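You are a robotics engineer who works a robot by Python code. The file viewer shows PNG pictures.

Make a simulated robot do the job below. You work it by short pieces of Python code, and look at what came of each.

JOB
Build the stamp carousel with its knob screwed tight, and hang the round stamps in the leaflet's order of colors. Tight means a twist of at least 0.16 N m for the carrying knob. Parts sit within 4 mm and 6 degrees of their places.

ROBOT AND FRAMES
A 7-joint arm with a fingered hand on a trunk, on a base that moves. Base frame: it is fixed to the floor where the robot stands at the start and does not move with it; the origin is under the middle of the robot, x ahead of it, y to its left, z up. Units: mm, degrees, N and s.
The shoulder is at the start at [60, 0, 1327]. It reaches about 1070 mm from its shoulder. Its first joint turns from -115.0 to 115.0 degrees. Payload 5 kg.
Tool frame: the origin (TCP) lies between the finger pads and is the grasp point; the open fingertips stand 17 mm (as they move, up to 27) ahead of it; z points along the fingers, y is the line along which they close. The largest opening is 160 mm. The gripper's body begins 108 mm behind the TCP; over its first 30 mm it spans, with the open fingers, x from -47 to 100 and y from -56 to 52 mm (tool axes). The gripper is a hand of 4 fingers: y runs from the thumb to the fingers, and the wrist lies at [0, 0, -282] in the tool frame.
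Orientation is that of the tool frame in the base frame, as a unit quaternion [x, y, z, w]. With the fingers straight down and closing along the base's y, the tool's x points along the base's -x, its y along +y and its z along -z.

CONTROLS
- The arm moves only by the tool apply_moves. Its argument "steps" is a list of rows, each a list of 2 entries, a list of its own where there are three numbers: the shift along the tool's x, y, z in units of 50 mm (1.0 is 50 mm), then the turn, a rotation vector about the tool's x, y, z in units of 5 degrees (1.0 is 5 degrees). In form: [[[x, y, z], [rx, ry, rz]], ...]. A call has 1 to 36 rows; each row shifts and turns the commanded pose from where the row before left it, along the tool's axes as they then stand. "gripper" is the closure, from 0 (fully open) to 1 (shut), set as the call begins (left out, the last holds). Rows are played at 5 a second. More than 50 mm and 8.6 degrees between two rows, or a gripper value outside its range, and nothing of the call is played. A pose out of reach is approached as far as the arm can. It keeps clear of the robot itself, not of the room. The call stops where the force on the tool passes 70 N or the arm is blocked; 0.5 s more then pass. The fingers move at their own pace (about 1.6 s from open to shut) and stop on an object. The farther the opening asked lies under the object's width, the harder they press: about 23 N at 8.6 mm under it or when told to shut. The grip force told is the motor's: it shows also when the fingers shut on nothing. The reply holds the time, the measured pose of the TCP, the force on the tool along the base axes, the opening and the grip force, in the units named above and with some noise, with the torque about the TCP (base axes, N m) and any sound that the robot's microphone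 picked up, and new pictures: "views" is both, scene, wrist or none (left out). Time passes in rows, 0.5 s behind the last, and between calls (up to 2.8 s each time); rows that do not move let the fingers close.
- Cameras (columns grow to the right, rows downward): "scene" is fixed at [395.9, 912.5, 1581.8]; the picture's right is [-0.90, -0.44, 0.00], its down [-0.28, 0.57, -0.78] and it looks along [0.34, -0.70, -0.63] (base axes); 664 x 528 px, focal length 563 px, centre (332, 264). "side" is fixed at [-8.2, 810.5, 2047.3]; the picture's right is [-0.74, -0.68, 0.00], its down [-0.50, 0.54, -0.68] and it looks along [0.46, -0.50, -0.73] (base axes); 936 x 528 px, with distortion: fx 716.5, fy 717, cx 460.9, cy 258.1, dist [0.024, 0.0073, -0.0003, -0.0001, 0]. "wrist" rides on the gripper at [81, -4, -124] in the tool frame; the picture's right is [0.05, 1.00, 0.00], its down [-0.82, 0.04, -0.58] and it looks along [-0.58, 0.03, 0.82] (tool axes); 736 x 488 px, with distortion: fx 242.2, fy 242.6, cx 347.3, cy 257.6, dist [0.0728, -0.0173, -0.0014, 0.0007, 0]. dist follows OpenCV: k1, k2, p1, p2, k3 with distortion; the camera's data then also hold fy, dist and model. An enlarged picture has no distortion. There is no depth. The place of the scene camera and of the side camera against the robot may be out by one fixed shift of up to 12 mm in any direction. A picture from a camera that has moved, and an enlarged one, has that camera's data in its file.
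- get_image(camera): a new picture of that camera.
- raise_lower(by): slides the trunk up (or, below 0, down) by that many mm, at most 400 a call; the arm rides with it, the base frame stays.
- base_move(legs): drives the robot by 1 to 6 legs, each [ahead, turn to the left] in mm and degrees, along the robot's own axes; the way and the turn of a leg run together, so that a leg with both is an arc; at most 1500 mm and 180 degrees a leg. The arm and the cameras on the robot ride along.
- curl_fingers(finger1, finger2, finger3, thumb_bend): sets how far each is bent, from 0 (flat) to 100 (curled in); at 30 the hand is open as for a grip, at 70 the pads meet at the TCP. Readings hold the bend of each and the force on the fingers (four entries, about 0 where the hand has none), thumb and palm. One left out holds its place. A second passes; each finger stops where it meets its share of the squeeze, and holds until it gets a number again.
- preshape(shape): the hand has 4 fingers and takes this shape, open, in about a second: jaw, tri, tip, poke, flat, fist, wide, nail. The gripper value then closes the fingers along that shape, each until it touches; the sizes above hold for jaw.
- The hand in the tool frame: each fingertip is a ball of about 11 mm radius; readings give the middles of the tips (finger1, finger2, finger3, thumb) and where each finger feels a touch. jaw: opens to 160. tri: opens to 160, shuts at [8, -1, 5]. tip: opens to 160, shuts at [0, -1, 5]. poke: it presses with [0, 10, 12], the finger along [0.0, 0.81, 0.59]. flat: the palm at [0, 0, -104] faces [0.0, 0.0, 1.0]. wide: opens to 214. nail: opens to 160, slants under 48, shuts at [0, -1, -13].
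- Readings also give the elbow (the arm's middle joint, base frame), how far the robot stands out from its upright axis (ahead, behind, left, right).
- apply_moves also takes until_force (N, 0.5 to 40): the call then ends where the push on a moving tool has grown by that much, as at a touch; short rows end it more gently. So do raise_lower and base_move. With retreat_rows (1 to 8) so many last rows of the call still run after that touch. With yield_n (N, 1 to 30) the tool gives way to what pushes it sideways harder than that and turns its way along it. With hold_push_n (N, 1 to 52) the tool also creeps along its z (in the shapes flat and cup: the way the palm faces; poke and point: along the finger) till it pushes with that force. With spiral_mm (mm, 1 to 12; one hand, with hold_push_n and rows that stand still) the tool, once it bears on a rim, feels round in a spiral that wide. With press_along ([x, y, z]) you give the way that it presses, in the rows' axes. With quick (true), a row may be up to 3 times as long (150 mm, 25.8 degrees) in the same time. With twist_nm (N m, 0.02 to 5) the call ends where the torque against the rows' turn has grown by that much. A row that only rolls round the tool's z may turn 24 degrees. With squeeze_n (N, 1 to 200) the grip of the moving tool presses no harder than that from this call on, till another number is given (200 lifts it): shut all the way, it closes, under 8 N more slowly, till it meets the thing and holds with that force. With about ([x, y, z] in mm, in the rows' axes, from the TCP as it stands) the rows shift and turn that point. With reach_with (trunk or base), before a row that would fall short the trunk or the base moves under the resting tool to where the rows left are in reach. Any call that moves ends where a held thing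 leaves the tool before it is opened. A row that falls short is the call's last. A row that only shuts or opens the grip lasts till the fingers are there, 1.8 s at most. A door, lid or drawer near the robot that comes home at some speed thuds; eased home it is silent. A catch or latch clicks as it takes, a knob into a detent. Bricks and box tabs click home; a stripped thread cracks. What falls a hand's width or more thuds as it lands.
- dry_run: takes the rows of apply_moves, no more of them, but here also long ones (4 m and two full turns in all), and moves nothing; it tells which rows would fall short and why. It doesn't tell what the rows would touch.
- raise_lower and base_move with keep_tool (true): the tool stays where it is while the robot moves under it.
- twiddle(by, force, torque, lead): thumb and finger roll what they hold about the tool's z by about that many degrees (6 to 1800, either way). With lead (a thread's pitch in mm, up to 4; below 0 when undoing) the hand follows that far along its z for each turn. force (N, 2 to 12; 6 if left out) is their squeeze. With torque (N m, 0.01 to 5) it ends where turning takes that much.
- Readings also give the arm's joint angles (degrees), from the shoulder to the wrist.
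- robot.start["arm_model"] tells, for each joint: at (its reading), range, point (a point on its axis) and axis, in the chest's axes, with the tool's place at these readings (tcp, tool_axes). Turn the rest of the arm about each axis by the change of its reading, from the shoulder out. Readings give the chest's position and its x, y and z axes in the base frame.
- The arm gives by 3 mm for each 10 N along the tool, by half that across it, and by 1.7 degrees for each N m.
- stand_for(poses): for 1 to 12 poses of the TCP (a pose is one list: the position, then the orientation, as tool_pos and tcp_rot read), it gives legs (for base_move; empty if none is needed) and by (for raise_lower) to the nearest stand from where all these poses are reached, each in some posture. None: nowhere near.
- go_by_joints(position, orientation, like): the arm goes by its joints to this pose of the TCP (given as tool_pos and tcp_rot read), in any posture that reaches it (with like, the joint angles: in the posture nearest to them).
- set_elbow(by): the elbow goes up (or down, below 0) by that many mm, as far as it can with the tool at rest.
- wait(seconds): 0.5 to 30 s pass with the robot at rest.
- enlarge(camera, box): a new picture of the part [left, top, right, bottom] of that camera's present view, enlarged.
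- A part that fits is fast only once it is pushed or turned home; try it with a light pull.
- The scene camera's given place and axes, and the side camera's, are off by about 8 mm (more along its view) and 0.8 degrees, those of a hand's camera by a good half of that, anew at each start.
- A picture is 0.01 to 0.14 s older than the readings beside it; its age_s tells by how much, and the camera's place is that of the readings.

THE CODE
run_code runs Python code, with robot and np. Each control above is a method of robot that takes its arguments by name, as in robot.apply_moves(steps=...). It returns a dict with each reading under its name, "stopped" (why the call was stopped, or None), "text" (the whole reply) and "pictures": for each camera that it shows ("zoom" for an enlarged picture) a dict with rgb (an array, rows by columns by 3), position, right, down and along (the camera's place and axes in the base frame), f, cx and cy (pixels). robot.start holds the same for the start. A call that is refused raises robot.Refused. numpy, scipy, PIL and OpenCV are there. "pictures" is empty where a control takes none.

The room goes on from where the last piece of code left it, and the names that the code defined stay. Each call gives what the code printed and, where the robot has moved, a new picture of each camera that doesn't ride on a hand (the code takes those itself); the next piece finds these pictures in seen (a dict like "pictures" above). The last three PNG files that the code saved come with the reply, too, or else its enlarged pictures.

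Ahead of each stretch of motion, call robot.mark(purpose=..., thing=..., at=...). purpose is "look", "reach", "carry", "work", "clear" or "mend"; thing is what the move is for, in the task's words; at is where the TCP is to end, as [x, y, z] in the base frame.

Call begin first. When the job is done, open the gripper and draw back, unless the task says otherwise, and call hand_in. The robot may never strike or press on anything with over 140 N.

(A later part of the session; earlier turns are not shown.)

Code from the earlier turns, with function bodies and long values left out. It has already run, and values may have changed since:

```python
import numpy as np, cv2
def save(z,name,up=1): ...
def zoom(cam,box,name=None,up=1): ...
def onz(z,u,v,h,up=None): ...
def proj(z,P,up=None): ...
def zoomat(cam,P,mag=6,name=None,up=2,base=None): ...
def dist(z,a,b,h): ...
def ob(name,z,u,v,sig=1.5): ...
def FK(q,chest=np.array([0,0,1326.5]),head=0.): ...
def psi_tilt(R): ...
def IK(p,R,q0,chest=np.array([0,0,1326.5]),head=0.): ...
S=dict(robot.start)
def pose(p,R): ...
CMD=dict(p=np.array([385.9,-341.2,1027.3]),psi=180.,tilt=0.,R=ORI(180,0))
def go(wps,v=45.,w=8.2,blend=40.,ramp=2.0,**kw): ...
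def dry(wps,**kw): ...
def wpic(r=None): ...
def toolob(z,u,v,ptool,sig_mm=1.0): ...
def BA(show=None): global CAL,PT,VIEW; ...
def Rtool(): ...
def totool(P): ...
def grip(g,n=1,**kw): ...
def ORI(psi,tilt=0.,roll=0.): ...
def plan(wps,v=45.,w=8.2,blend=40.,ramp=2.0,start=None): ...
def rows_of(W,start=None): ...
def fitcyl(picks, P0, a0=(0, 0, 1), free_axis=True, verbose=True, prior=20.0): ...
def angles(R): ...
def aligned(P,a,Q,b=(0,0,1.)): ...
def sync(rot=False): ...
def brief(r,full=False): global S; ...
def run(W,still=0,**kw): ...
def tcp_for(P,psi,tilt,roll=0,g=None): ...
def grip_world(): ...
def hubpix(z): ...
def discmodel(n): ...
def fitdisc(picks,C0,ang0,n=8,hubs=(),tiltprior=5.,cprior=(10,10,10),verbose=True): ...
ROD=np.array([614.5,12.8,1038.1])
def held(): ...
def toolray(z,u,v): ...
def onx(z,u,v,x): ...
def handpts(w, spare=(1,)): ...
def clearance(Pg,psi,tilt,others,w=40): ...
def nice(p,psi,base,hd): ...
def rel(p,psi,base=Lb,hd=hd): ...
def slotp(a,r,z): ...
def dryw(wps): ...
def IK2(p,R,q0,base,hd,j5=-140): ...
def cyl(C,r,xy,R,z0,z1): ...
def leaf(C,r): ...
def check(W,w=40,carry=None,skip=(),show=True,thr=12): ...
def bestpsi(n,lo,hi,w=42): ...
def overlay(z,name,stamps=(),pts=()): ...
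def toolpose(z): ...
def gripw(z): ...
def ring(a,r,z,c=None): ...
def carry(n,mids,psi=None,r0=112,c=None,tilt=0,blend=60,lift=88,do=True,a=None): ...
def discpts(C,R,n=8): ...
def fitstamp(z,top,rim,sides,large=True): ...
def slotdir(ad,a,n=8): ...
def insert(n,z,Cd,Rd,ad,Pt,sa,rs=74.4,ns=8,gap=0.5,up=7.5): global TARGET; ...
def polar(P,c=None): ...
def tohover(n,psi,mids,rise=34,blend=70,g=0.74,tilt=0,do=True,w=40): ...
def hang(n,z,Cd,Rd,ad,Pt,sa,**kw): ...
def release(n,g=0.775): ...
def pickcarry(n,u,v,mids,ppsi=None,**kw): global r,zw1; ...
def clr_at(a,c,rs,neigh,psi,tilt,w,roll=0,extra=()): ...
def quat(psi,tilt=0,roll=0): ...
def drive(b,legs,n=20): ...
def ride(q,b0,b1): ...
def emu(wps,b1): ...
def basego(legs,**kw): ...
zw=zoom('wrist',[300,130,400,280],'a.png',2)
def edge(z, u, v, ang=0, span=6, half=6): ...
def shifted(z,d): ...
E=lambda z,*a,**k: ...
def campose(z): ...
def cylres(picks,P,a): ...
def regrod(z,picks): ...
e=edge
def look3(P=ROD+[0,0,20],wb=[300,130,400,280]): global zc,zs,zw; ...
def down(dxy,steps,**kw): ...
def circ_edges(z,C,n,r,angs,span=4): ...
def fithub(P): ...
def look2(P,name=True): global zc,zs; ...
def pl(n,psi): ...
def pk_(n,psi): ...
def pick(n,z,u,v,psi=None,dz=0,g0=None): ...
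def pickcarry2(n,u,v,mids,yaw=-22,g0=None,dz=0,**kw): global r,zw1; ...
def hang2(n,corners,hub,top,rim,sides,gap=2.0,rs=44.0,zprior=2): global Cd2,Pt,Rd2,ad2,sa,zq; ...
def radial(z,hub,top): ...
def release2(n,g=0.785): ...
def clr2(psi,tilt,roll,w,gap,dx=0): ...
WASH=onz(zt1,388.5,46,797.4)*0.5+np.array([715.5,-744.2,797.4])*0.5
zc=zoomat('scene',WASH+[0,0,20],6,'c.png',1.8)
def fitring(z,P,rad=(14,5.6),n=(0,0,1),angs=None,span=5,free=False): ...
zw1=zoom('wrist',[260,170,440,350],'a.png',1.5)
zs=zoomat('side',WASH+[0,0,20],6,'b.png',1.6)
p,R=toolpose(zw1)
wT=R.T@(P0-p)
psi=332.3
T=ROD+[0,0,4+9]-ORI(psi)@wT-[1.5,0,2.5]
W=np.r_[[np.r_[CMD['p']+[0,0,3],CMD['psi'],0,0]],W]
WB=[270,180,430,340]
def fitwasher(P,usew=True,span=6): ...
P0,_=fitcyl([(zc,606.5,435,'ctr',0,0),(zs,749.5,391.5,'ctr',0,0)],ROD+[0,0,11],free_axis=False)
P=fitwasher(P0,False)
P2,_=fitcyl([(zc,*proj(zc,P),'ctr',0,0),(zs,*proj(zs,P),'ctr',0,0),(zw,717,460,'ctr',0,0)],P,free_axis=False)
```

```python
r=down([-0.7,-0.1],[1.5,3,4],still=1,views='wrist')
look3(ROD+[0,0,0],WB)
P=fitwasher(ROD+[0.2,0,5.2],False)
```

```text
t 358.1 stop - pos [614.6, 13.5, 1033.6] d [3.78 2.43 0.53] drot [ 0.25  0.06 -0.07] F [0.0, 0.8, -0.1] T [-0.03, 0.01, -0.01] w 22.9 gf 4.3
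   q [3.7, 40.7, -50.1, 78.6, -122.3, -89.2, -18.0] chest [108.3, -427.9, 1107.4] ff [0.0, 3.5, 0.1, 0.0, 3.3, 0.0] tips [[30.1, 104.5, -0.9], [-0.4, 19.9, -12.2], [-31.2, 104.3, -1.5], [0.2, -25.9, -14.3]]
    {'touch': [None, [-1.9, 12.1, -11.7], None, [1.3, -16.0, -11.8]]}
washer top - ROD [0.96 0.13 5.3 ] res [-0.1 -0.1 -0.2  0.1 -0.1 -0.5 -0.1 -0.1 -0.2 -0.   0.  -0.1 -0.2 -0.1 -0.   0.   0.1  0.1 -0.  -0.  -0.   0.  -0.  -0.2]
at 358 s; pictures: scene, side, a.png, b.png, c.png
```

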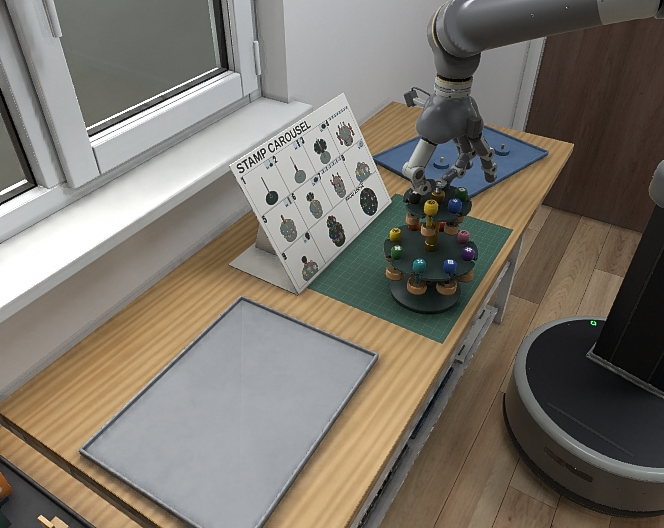

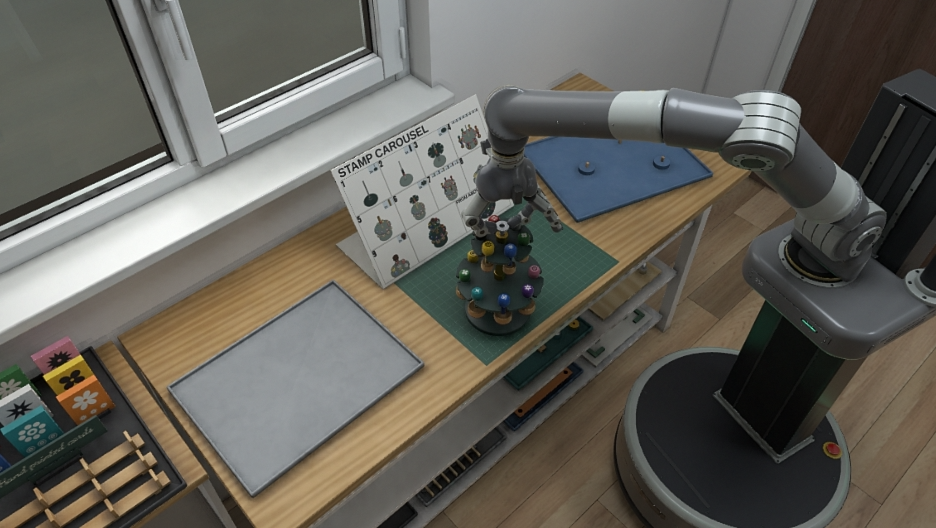

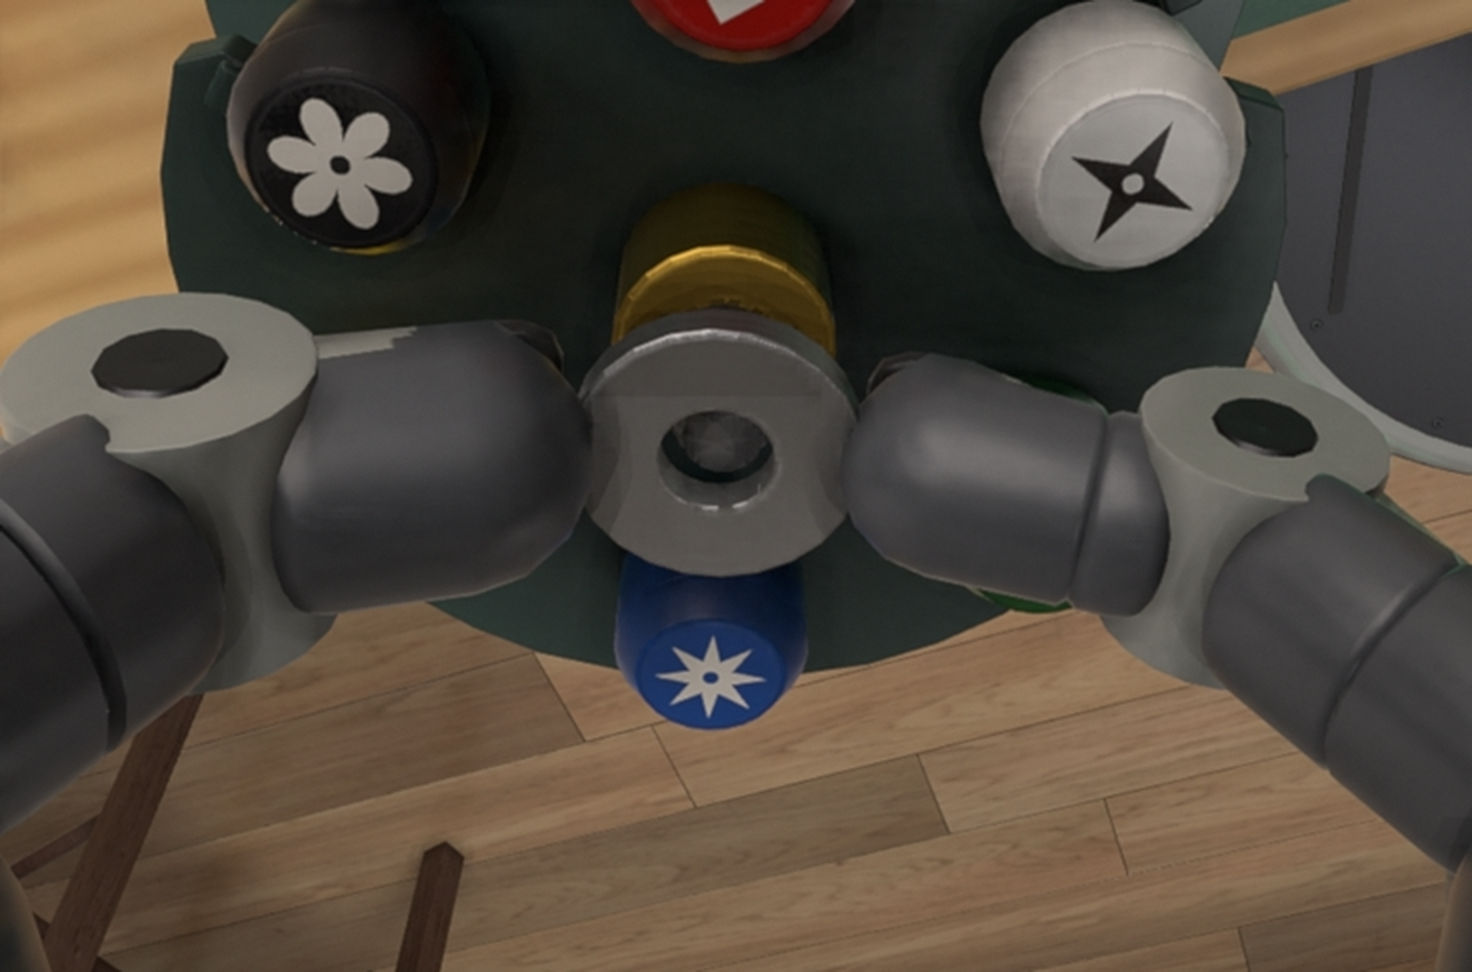

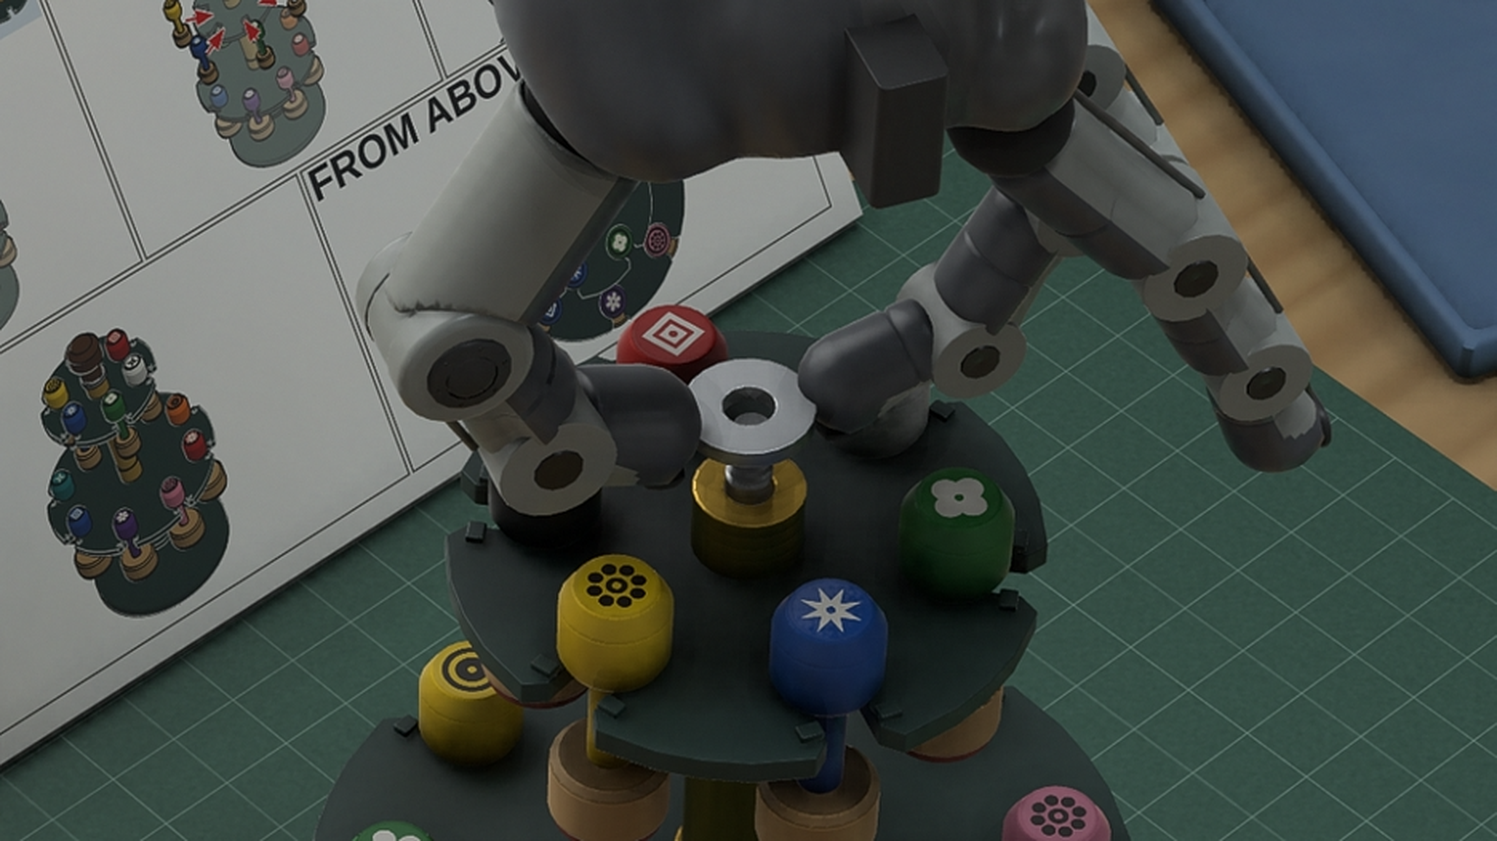

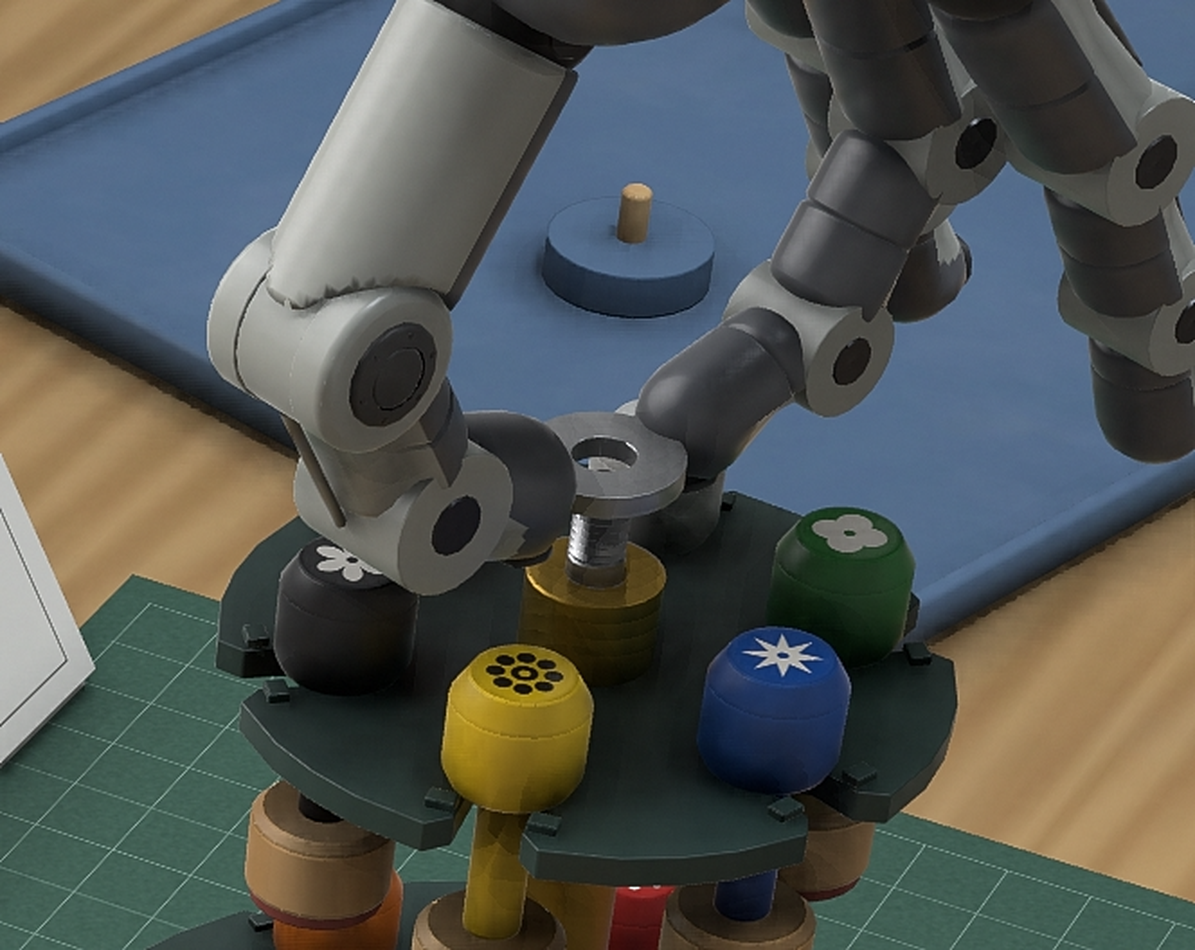

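```python
r=down([-0.8,-0.1],[0.4,1.5,3],still=1,until_force=2)
look2(ROD)
P=fitwasher(ROD+[0.2,0,2.3],False,span=5); overlay(zs,'b.png',pts=[P])
```

```text
t 359.1 stop - pos [612.7, 12.3, 1031.2] d [2.68 1.33 1.13] drot [ 0.25  0.06 -0.07] F [0.6, 0.9, 0.0] T [-0.05, -0.02, 0.01] w 22.9 gf 4.1
   q [3.5, 40.7, -50.2, 79.1, -122.4, -88.8, -18.3] chest [108.2, -428.0, 1107.4] ff [0.0, 3.6, 0.0, 0.0, 3.4, 0.0] tips [[30.1, 104.5, -0.9], [-0.4, 19.9, -12.2], [-31.2, 104.3, -1.5], [0.2, -25.9, -14.3]]
    {'touch': [None, [-1.7, 12.2, -11.7], None, [0.9, -15.9, -12.5]]}
washer top - ROD [-0.15 -0.08  2.56] res [-0.  -0.1  0.  -0.1 -0.1 -0.2 -0.2 -0.1 -0.1  0.1  0.1 -0.  -0.2 -0.1 -0.1  0.2  0.2  0.1 -0.  -0.   0.   0.1  0.1 -0. ]
at 359 s; pictures: scene, side, c.png, b.png
```

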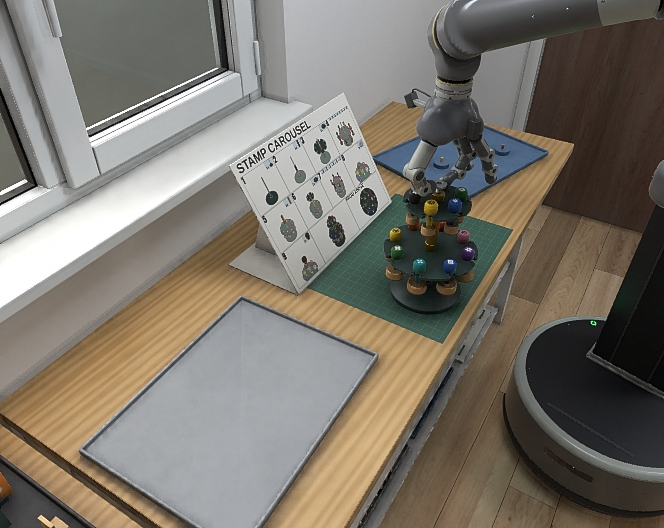

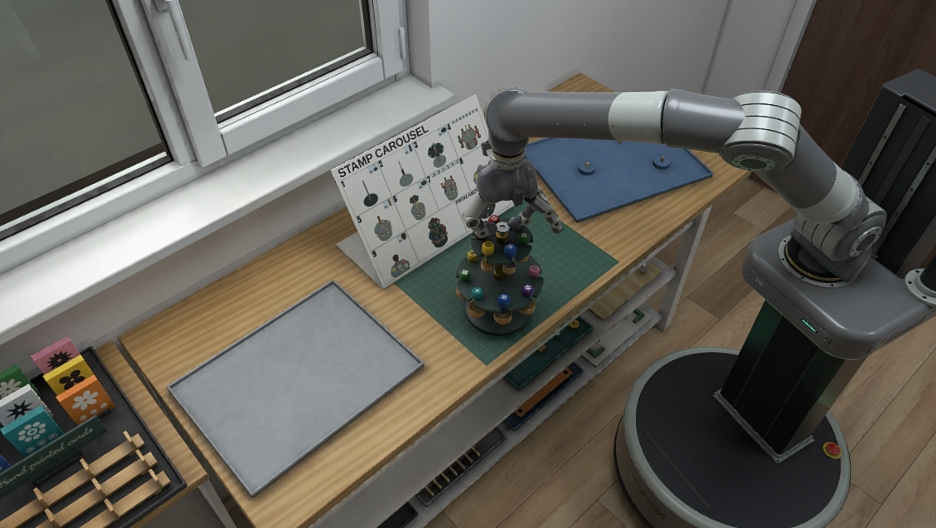

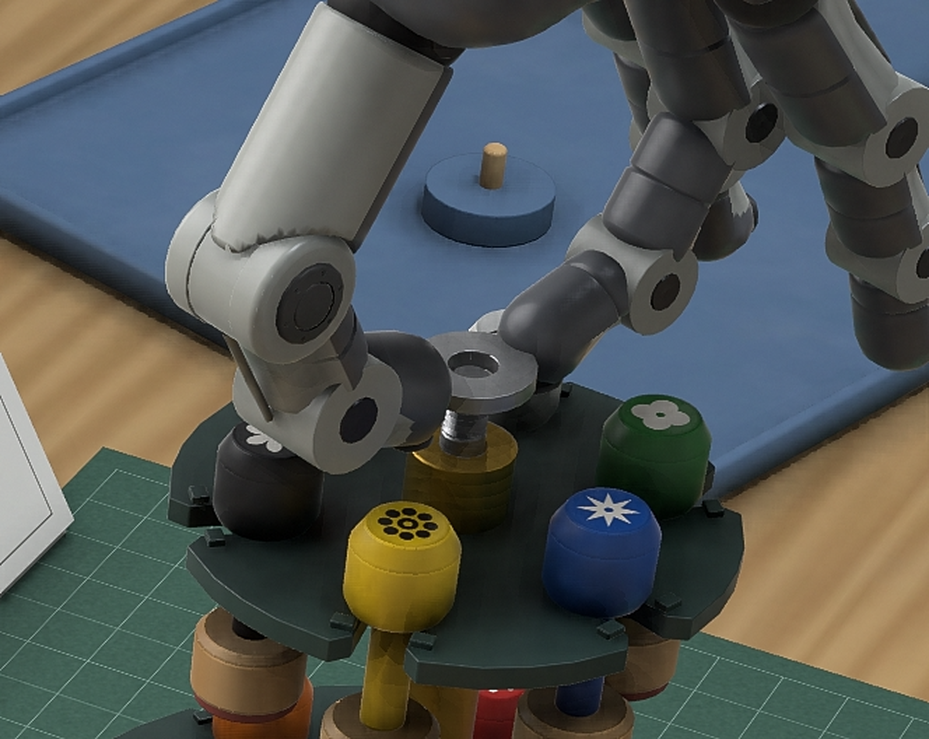

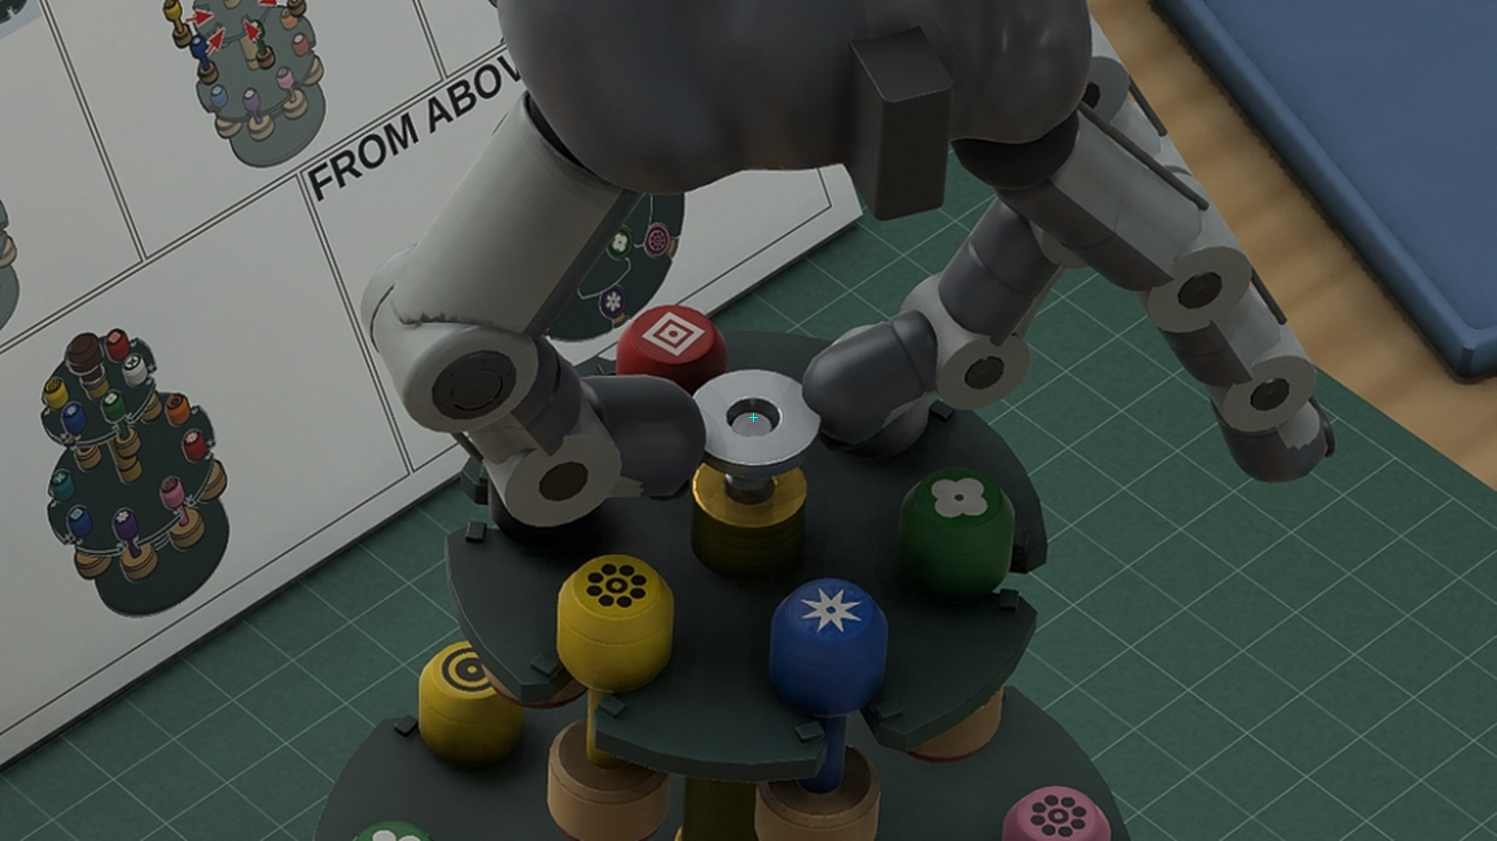

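```python
z0=S['tool_pos'][2]
r=down([0,0],[1.5,3.5,6,8.5,10.5,12,13.5],still=1,until_force=2,views='wrist')
print('went down',z0-S['tool_pos'][2])
look3(ROD,WB)
```

```text
t 361.4 stop stopped in row 8: the force on the tool changed by as much as was aske pos [613.4, 11.4, 1017.2] d [3.38 0.43 0.  ] drot [ 0.25  0.06 -0.07] F [0.2, -0.3, 2.0] T [0.01, 0.0, 0.03] w 22.9 gf 4.8
   q [3.3, 41.3, -50.1, 80.3, -122.4, -86.9, -19.6] chest [108.2, -428.0, 1107.4] ff [0.0, 4.1, 0.0, 0.1, 4.0, 0.0] tips [[29.8, 101.3, 0.9], [-0.4, 19.9, -12.2], [-30.1, 102.3, 1.3], [0.2, -25.9, -14.3]]
    {'touch': [None, [-1.9, 12.6, -12.1], None, [2.3, -16.0, -11.7]]}
went down 14.0
at 361 s; pictures: scene, side, a.png, b.png, c.png
```

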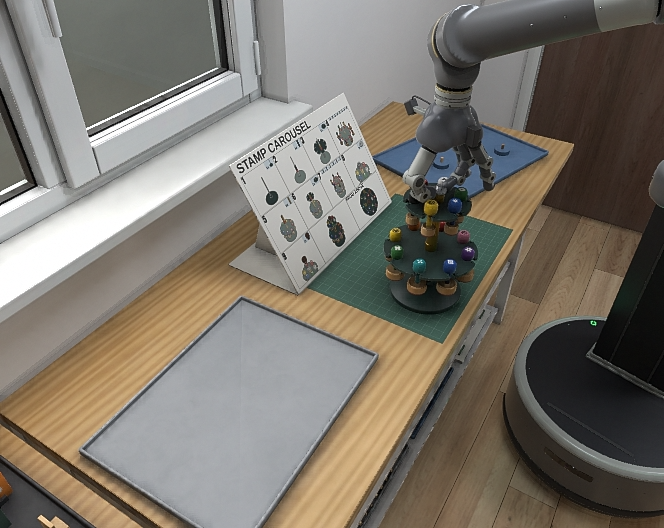

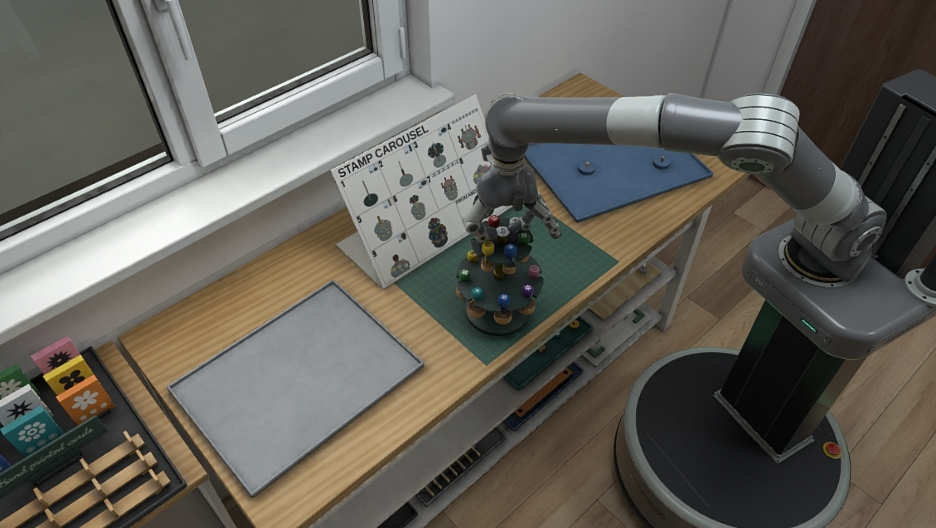

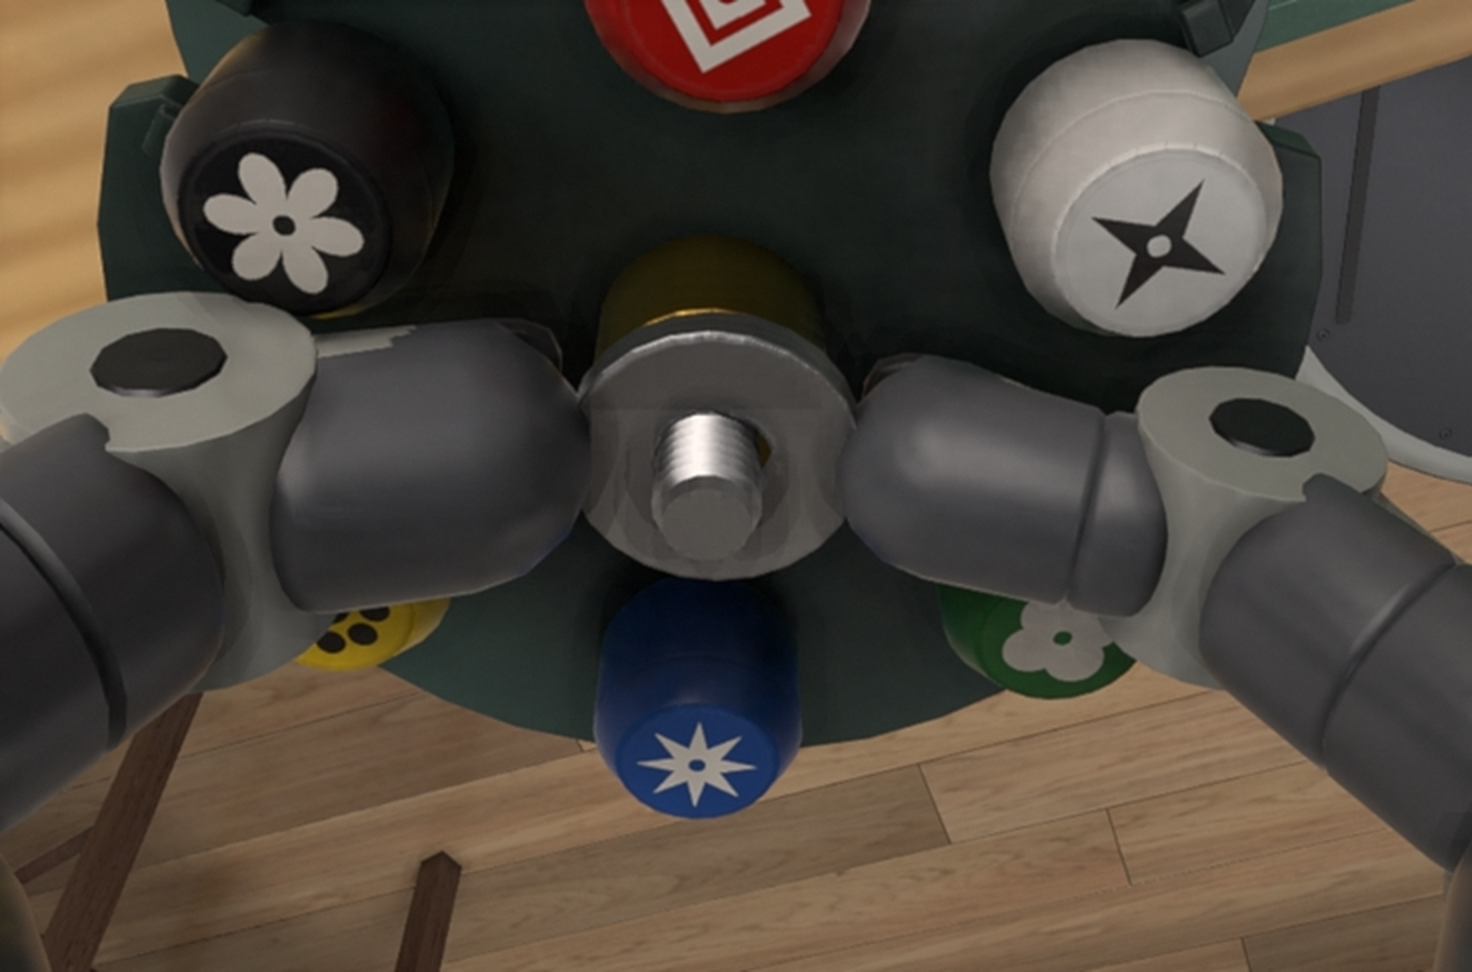

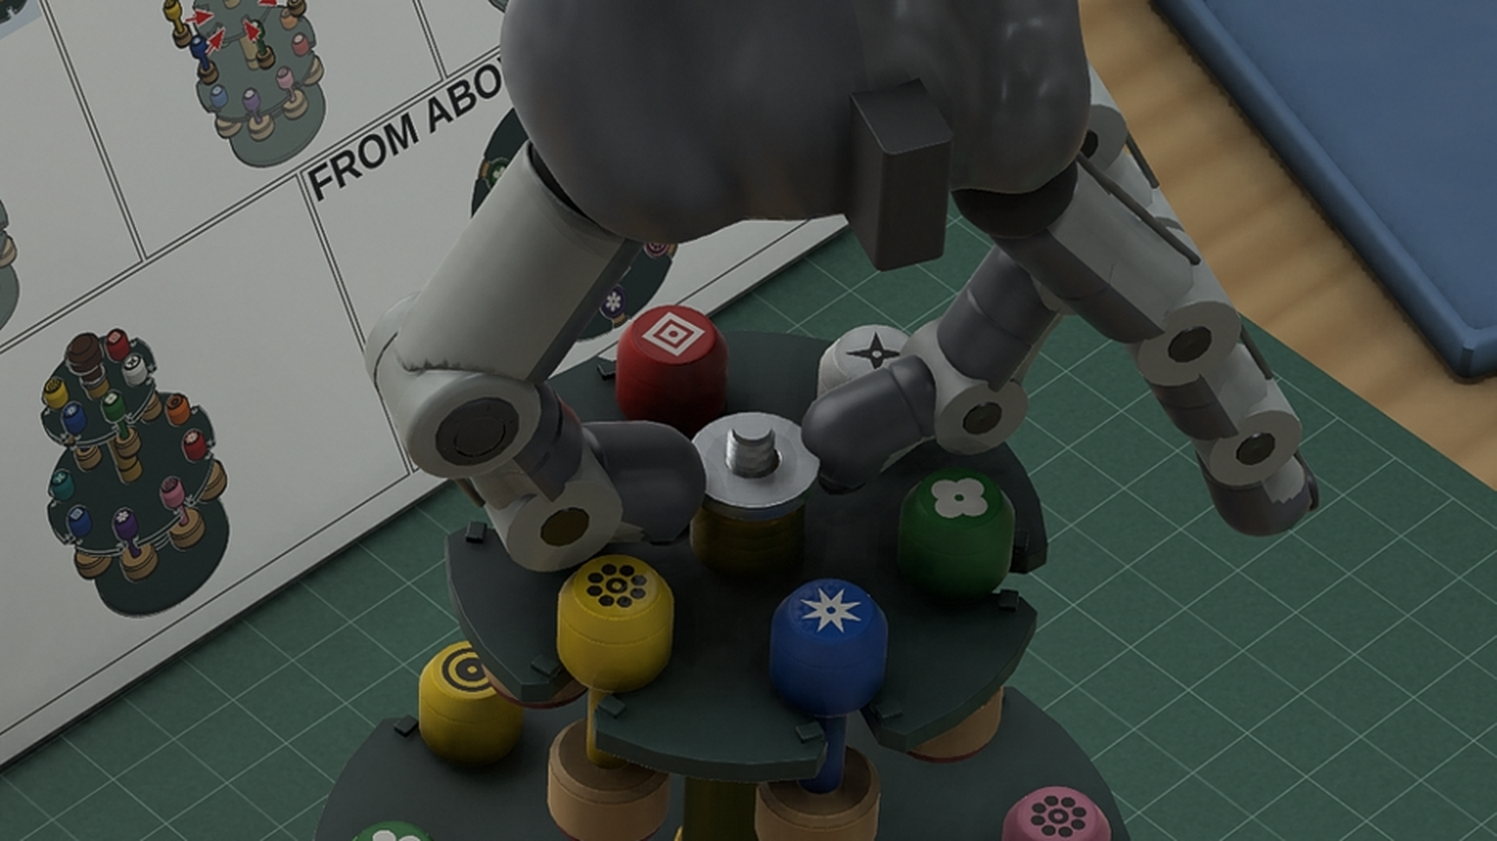

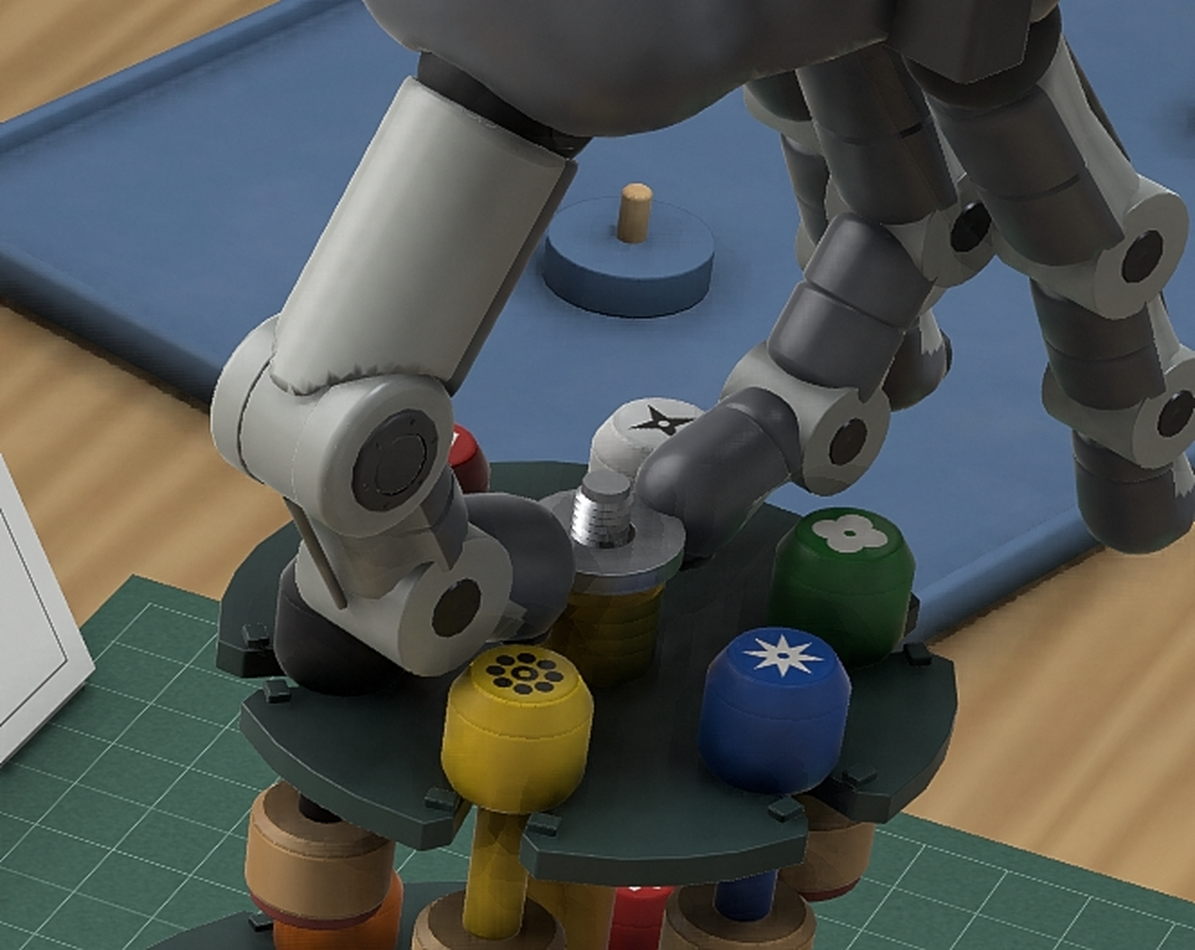

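```python
q=np.r_[CMD['p'],CMD['psi'],0,0]; ey=CMD['R'][:,1]; W=[]
for s,dz in ((0.4,0),(0.8,0),(1.15,0.1),(1.2,0.7),(1.2,1.3)):
    w=q.copy(); w[:3]+=-ey*s-[0,0,dz]; W.append(w)
z0=S['tool_pos'][2]
r=run(np.array(W),still=1,until_force=2,views='wrist')
print('went down',z0-S['tool_pos'][2])
zw=zoom('wrist',[310,215,390,295],'a.png',1.5); look2(ROD)
```

```text
t 362.9 stop - pos [612.6, 13.3, 1015.5] d [ 2.02  1.27 -0.4 ] drot [ 0.25  0.06 -0.07] F [0.7, -1.0, 0.1] T [0.03, -0.01, 0.0] w 23.0 gf 4.6
   q [3.4, 41.6, -50.0, 80.2, -122.3, -86.8, -19.6] chest [108.2, -428.0, 1107.4] ff [0.1, 3.5, 0.0, 0.1, 3.2, 0.0] tips [[29.5, 102.5, 0.8], [-0.4, 19.9, -12.2], [-30.8, 104.1, -0.2], [0.2, -25.9, -14.3]]
    {'touch': [None, [-2.2, 10.8, -11.9], None, [2.1, -15.5, -9.9]]}
went down 1.7000000000000455
at 363 s; pictures: scene, side, a.png, c.png
```

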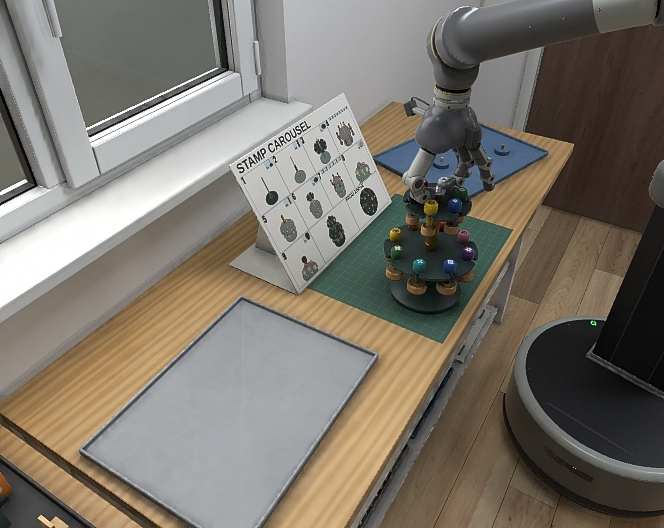

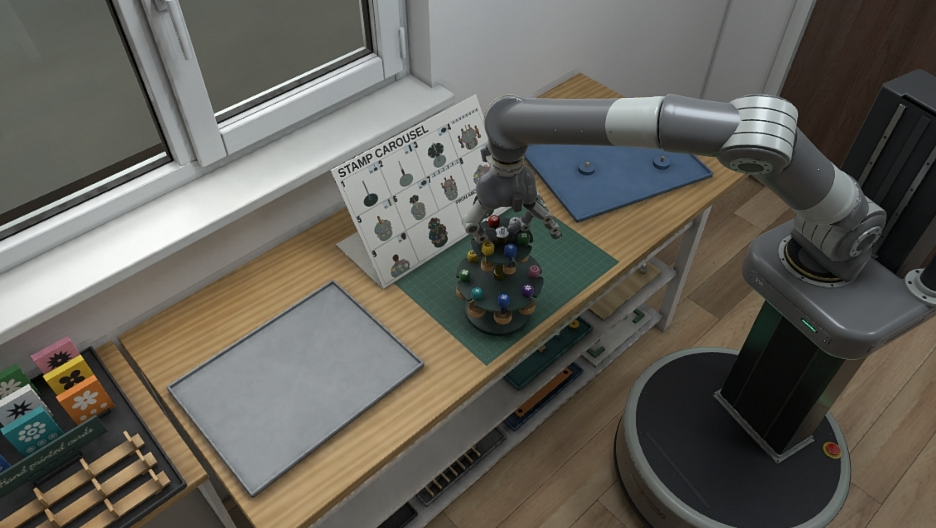

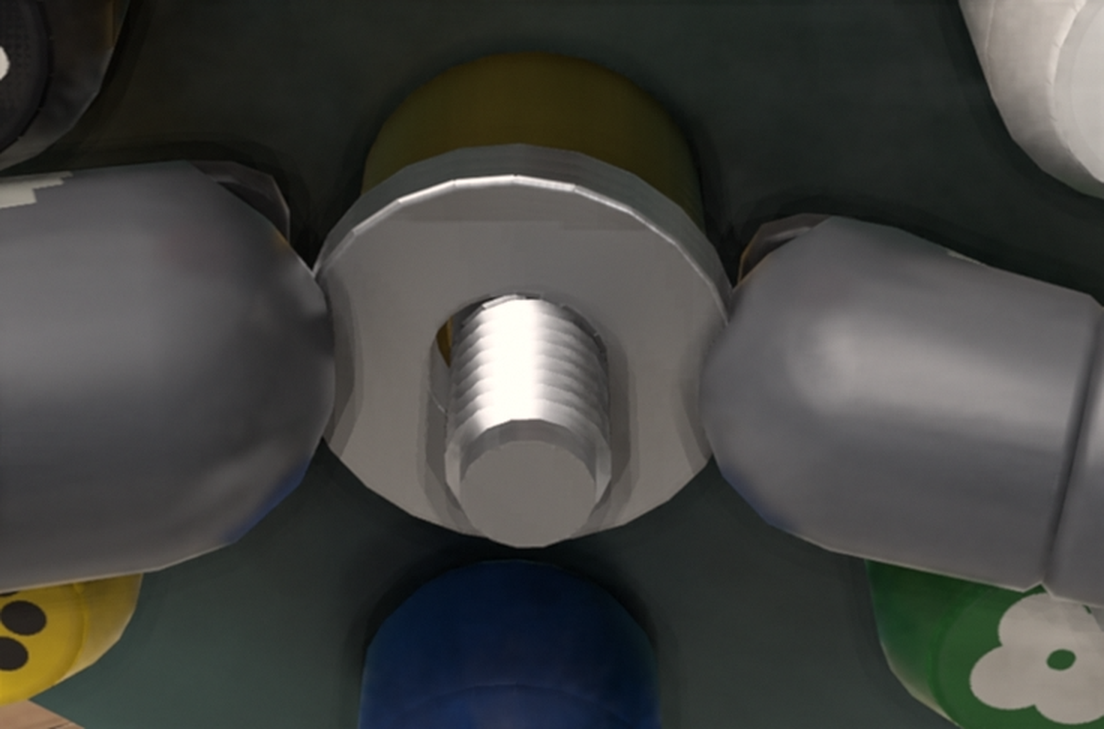

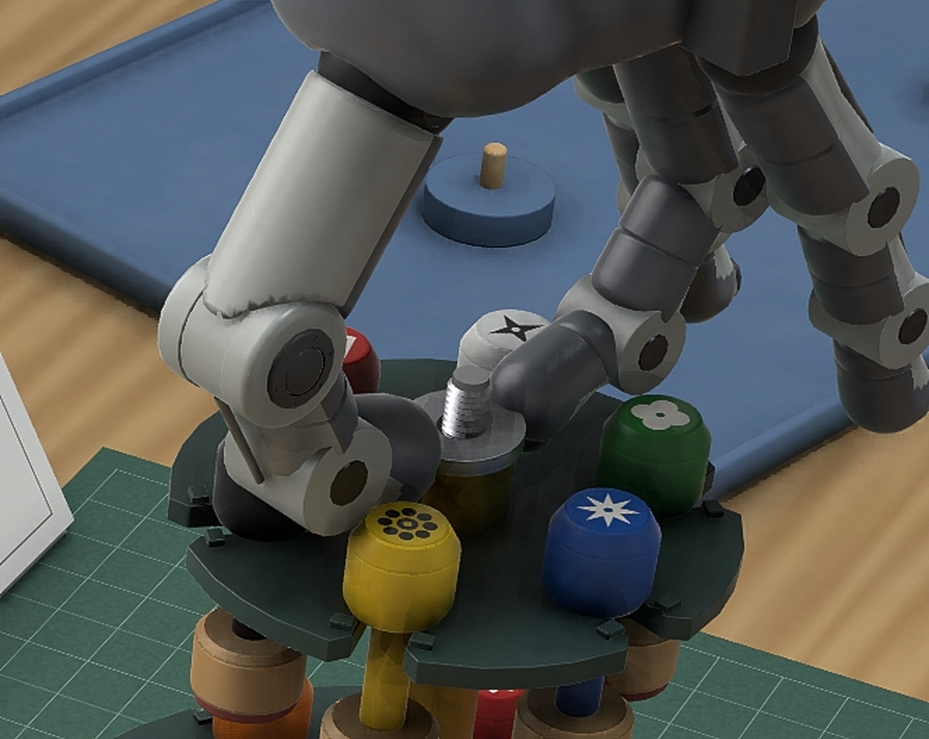

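```python
robot.mark(purpose='clear',thing='washer',at=[612,13,1075])
r=grip(0.775,1)
zw=zoom('wrist',WB,'a.png',1.5); look2(ROD); save(zs,'b.png',1.3)
```

```text
t 364.4 stop - pos [612.6, 13.4, 1015.6] d [ 2.02  1.37 -0.3 ] drot [ 0.25  0.06 -0.07] F [-0.6, -1.0, 0.8] T [-0.01, -0.03, 0.01] w 36.3 gf 0.1
   q [3.4, 41.6, -50.0, 80.1, -122.3, -86.8, -19.6] chest [108.2, -427.9, 1107.4] ff [0.0, 0.0, 0.1, 0.0, 0.1, 0.0] tips [[29.8, 123.3, -13.7], [0.0, 27.5, -12.0], [-29.8, 125.7, -14.4], [-0.2, -32.0, -13.6]]
    {'mean force': [-0.03, 0.07, -0.05]}
at 364 s; pictures: scene, side, a.png, c.png, b.png
```

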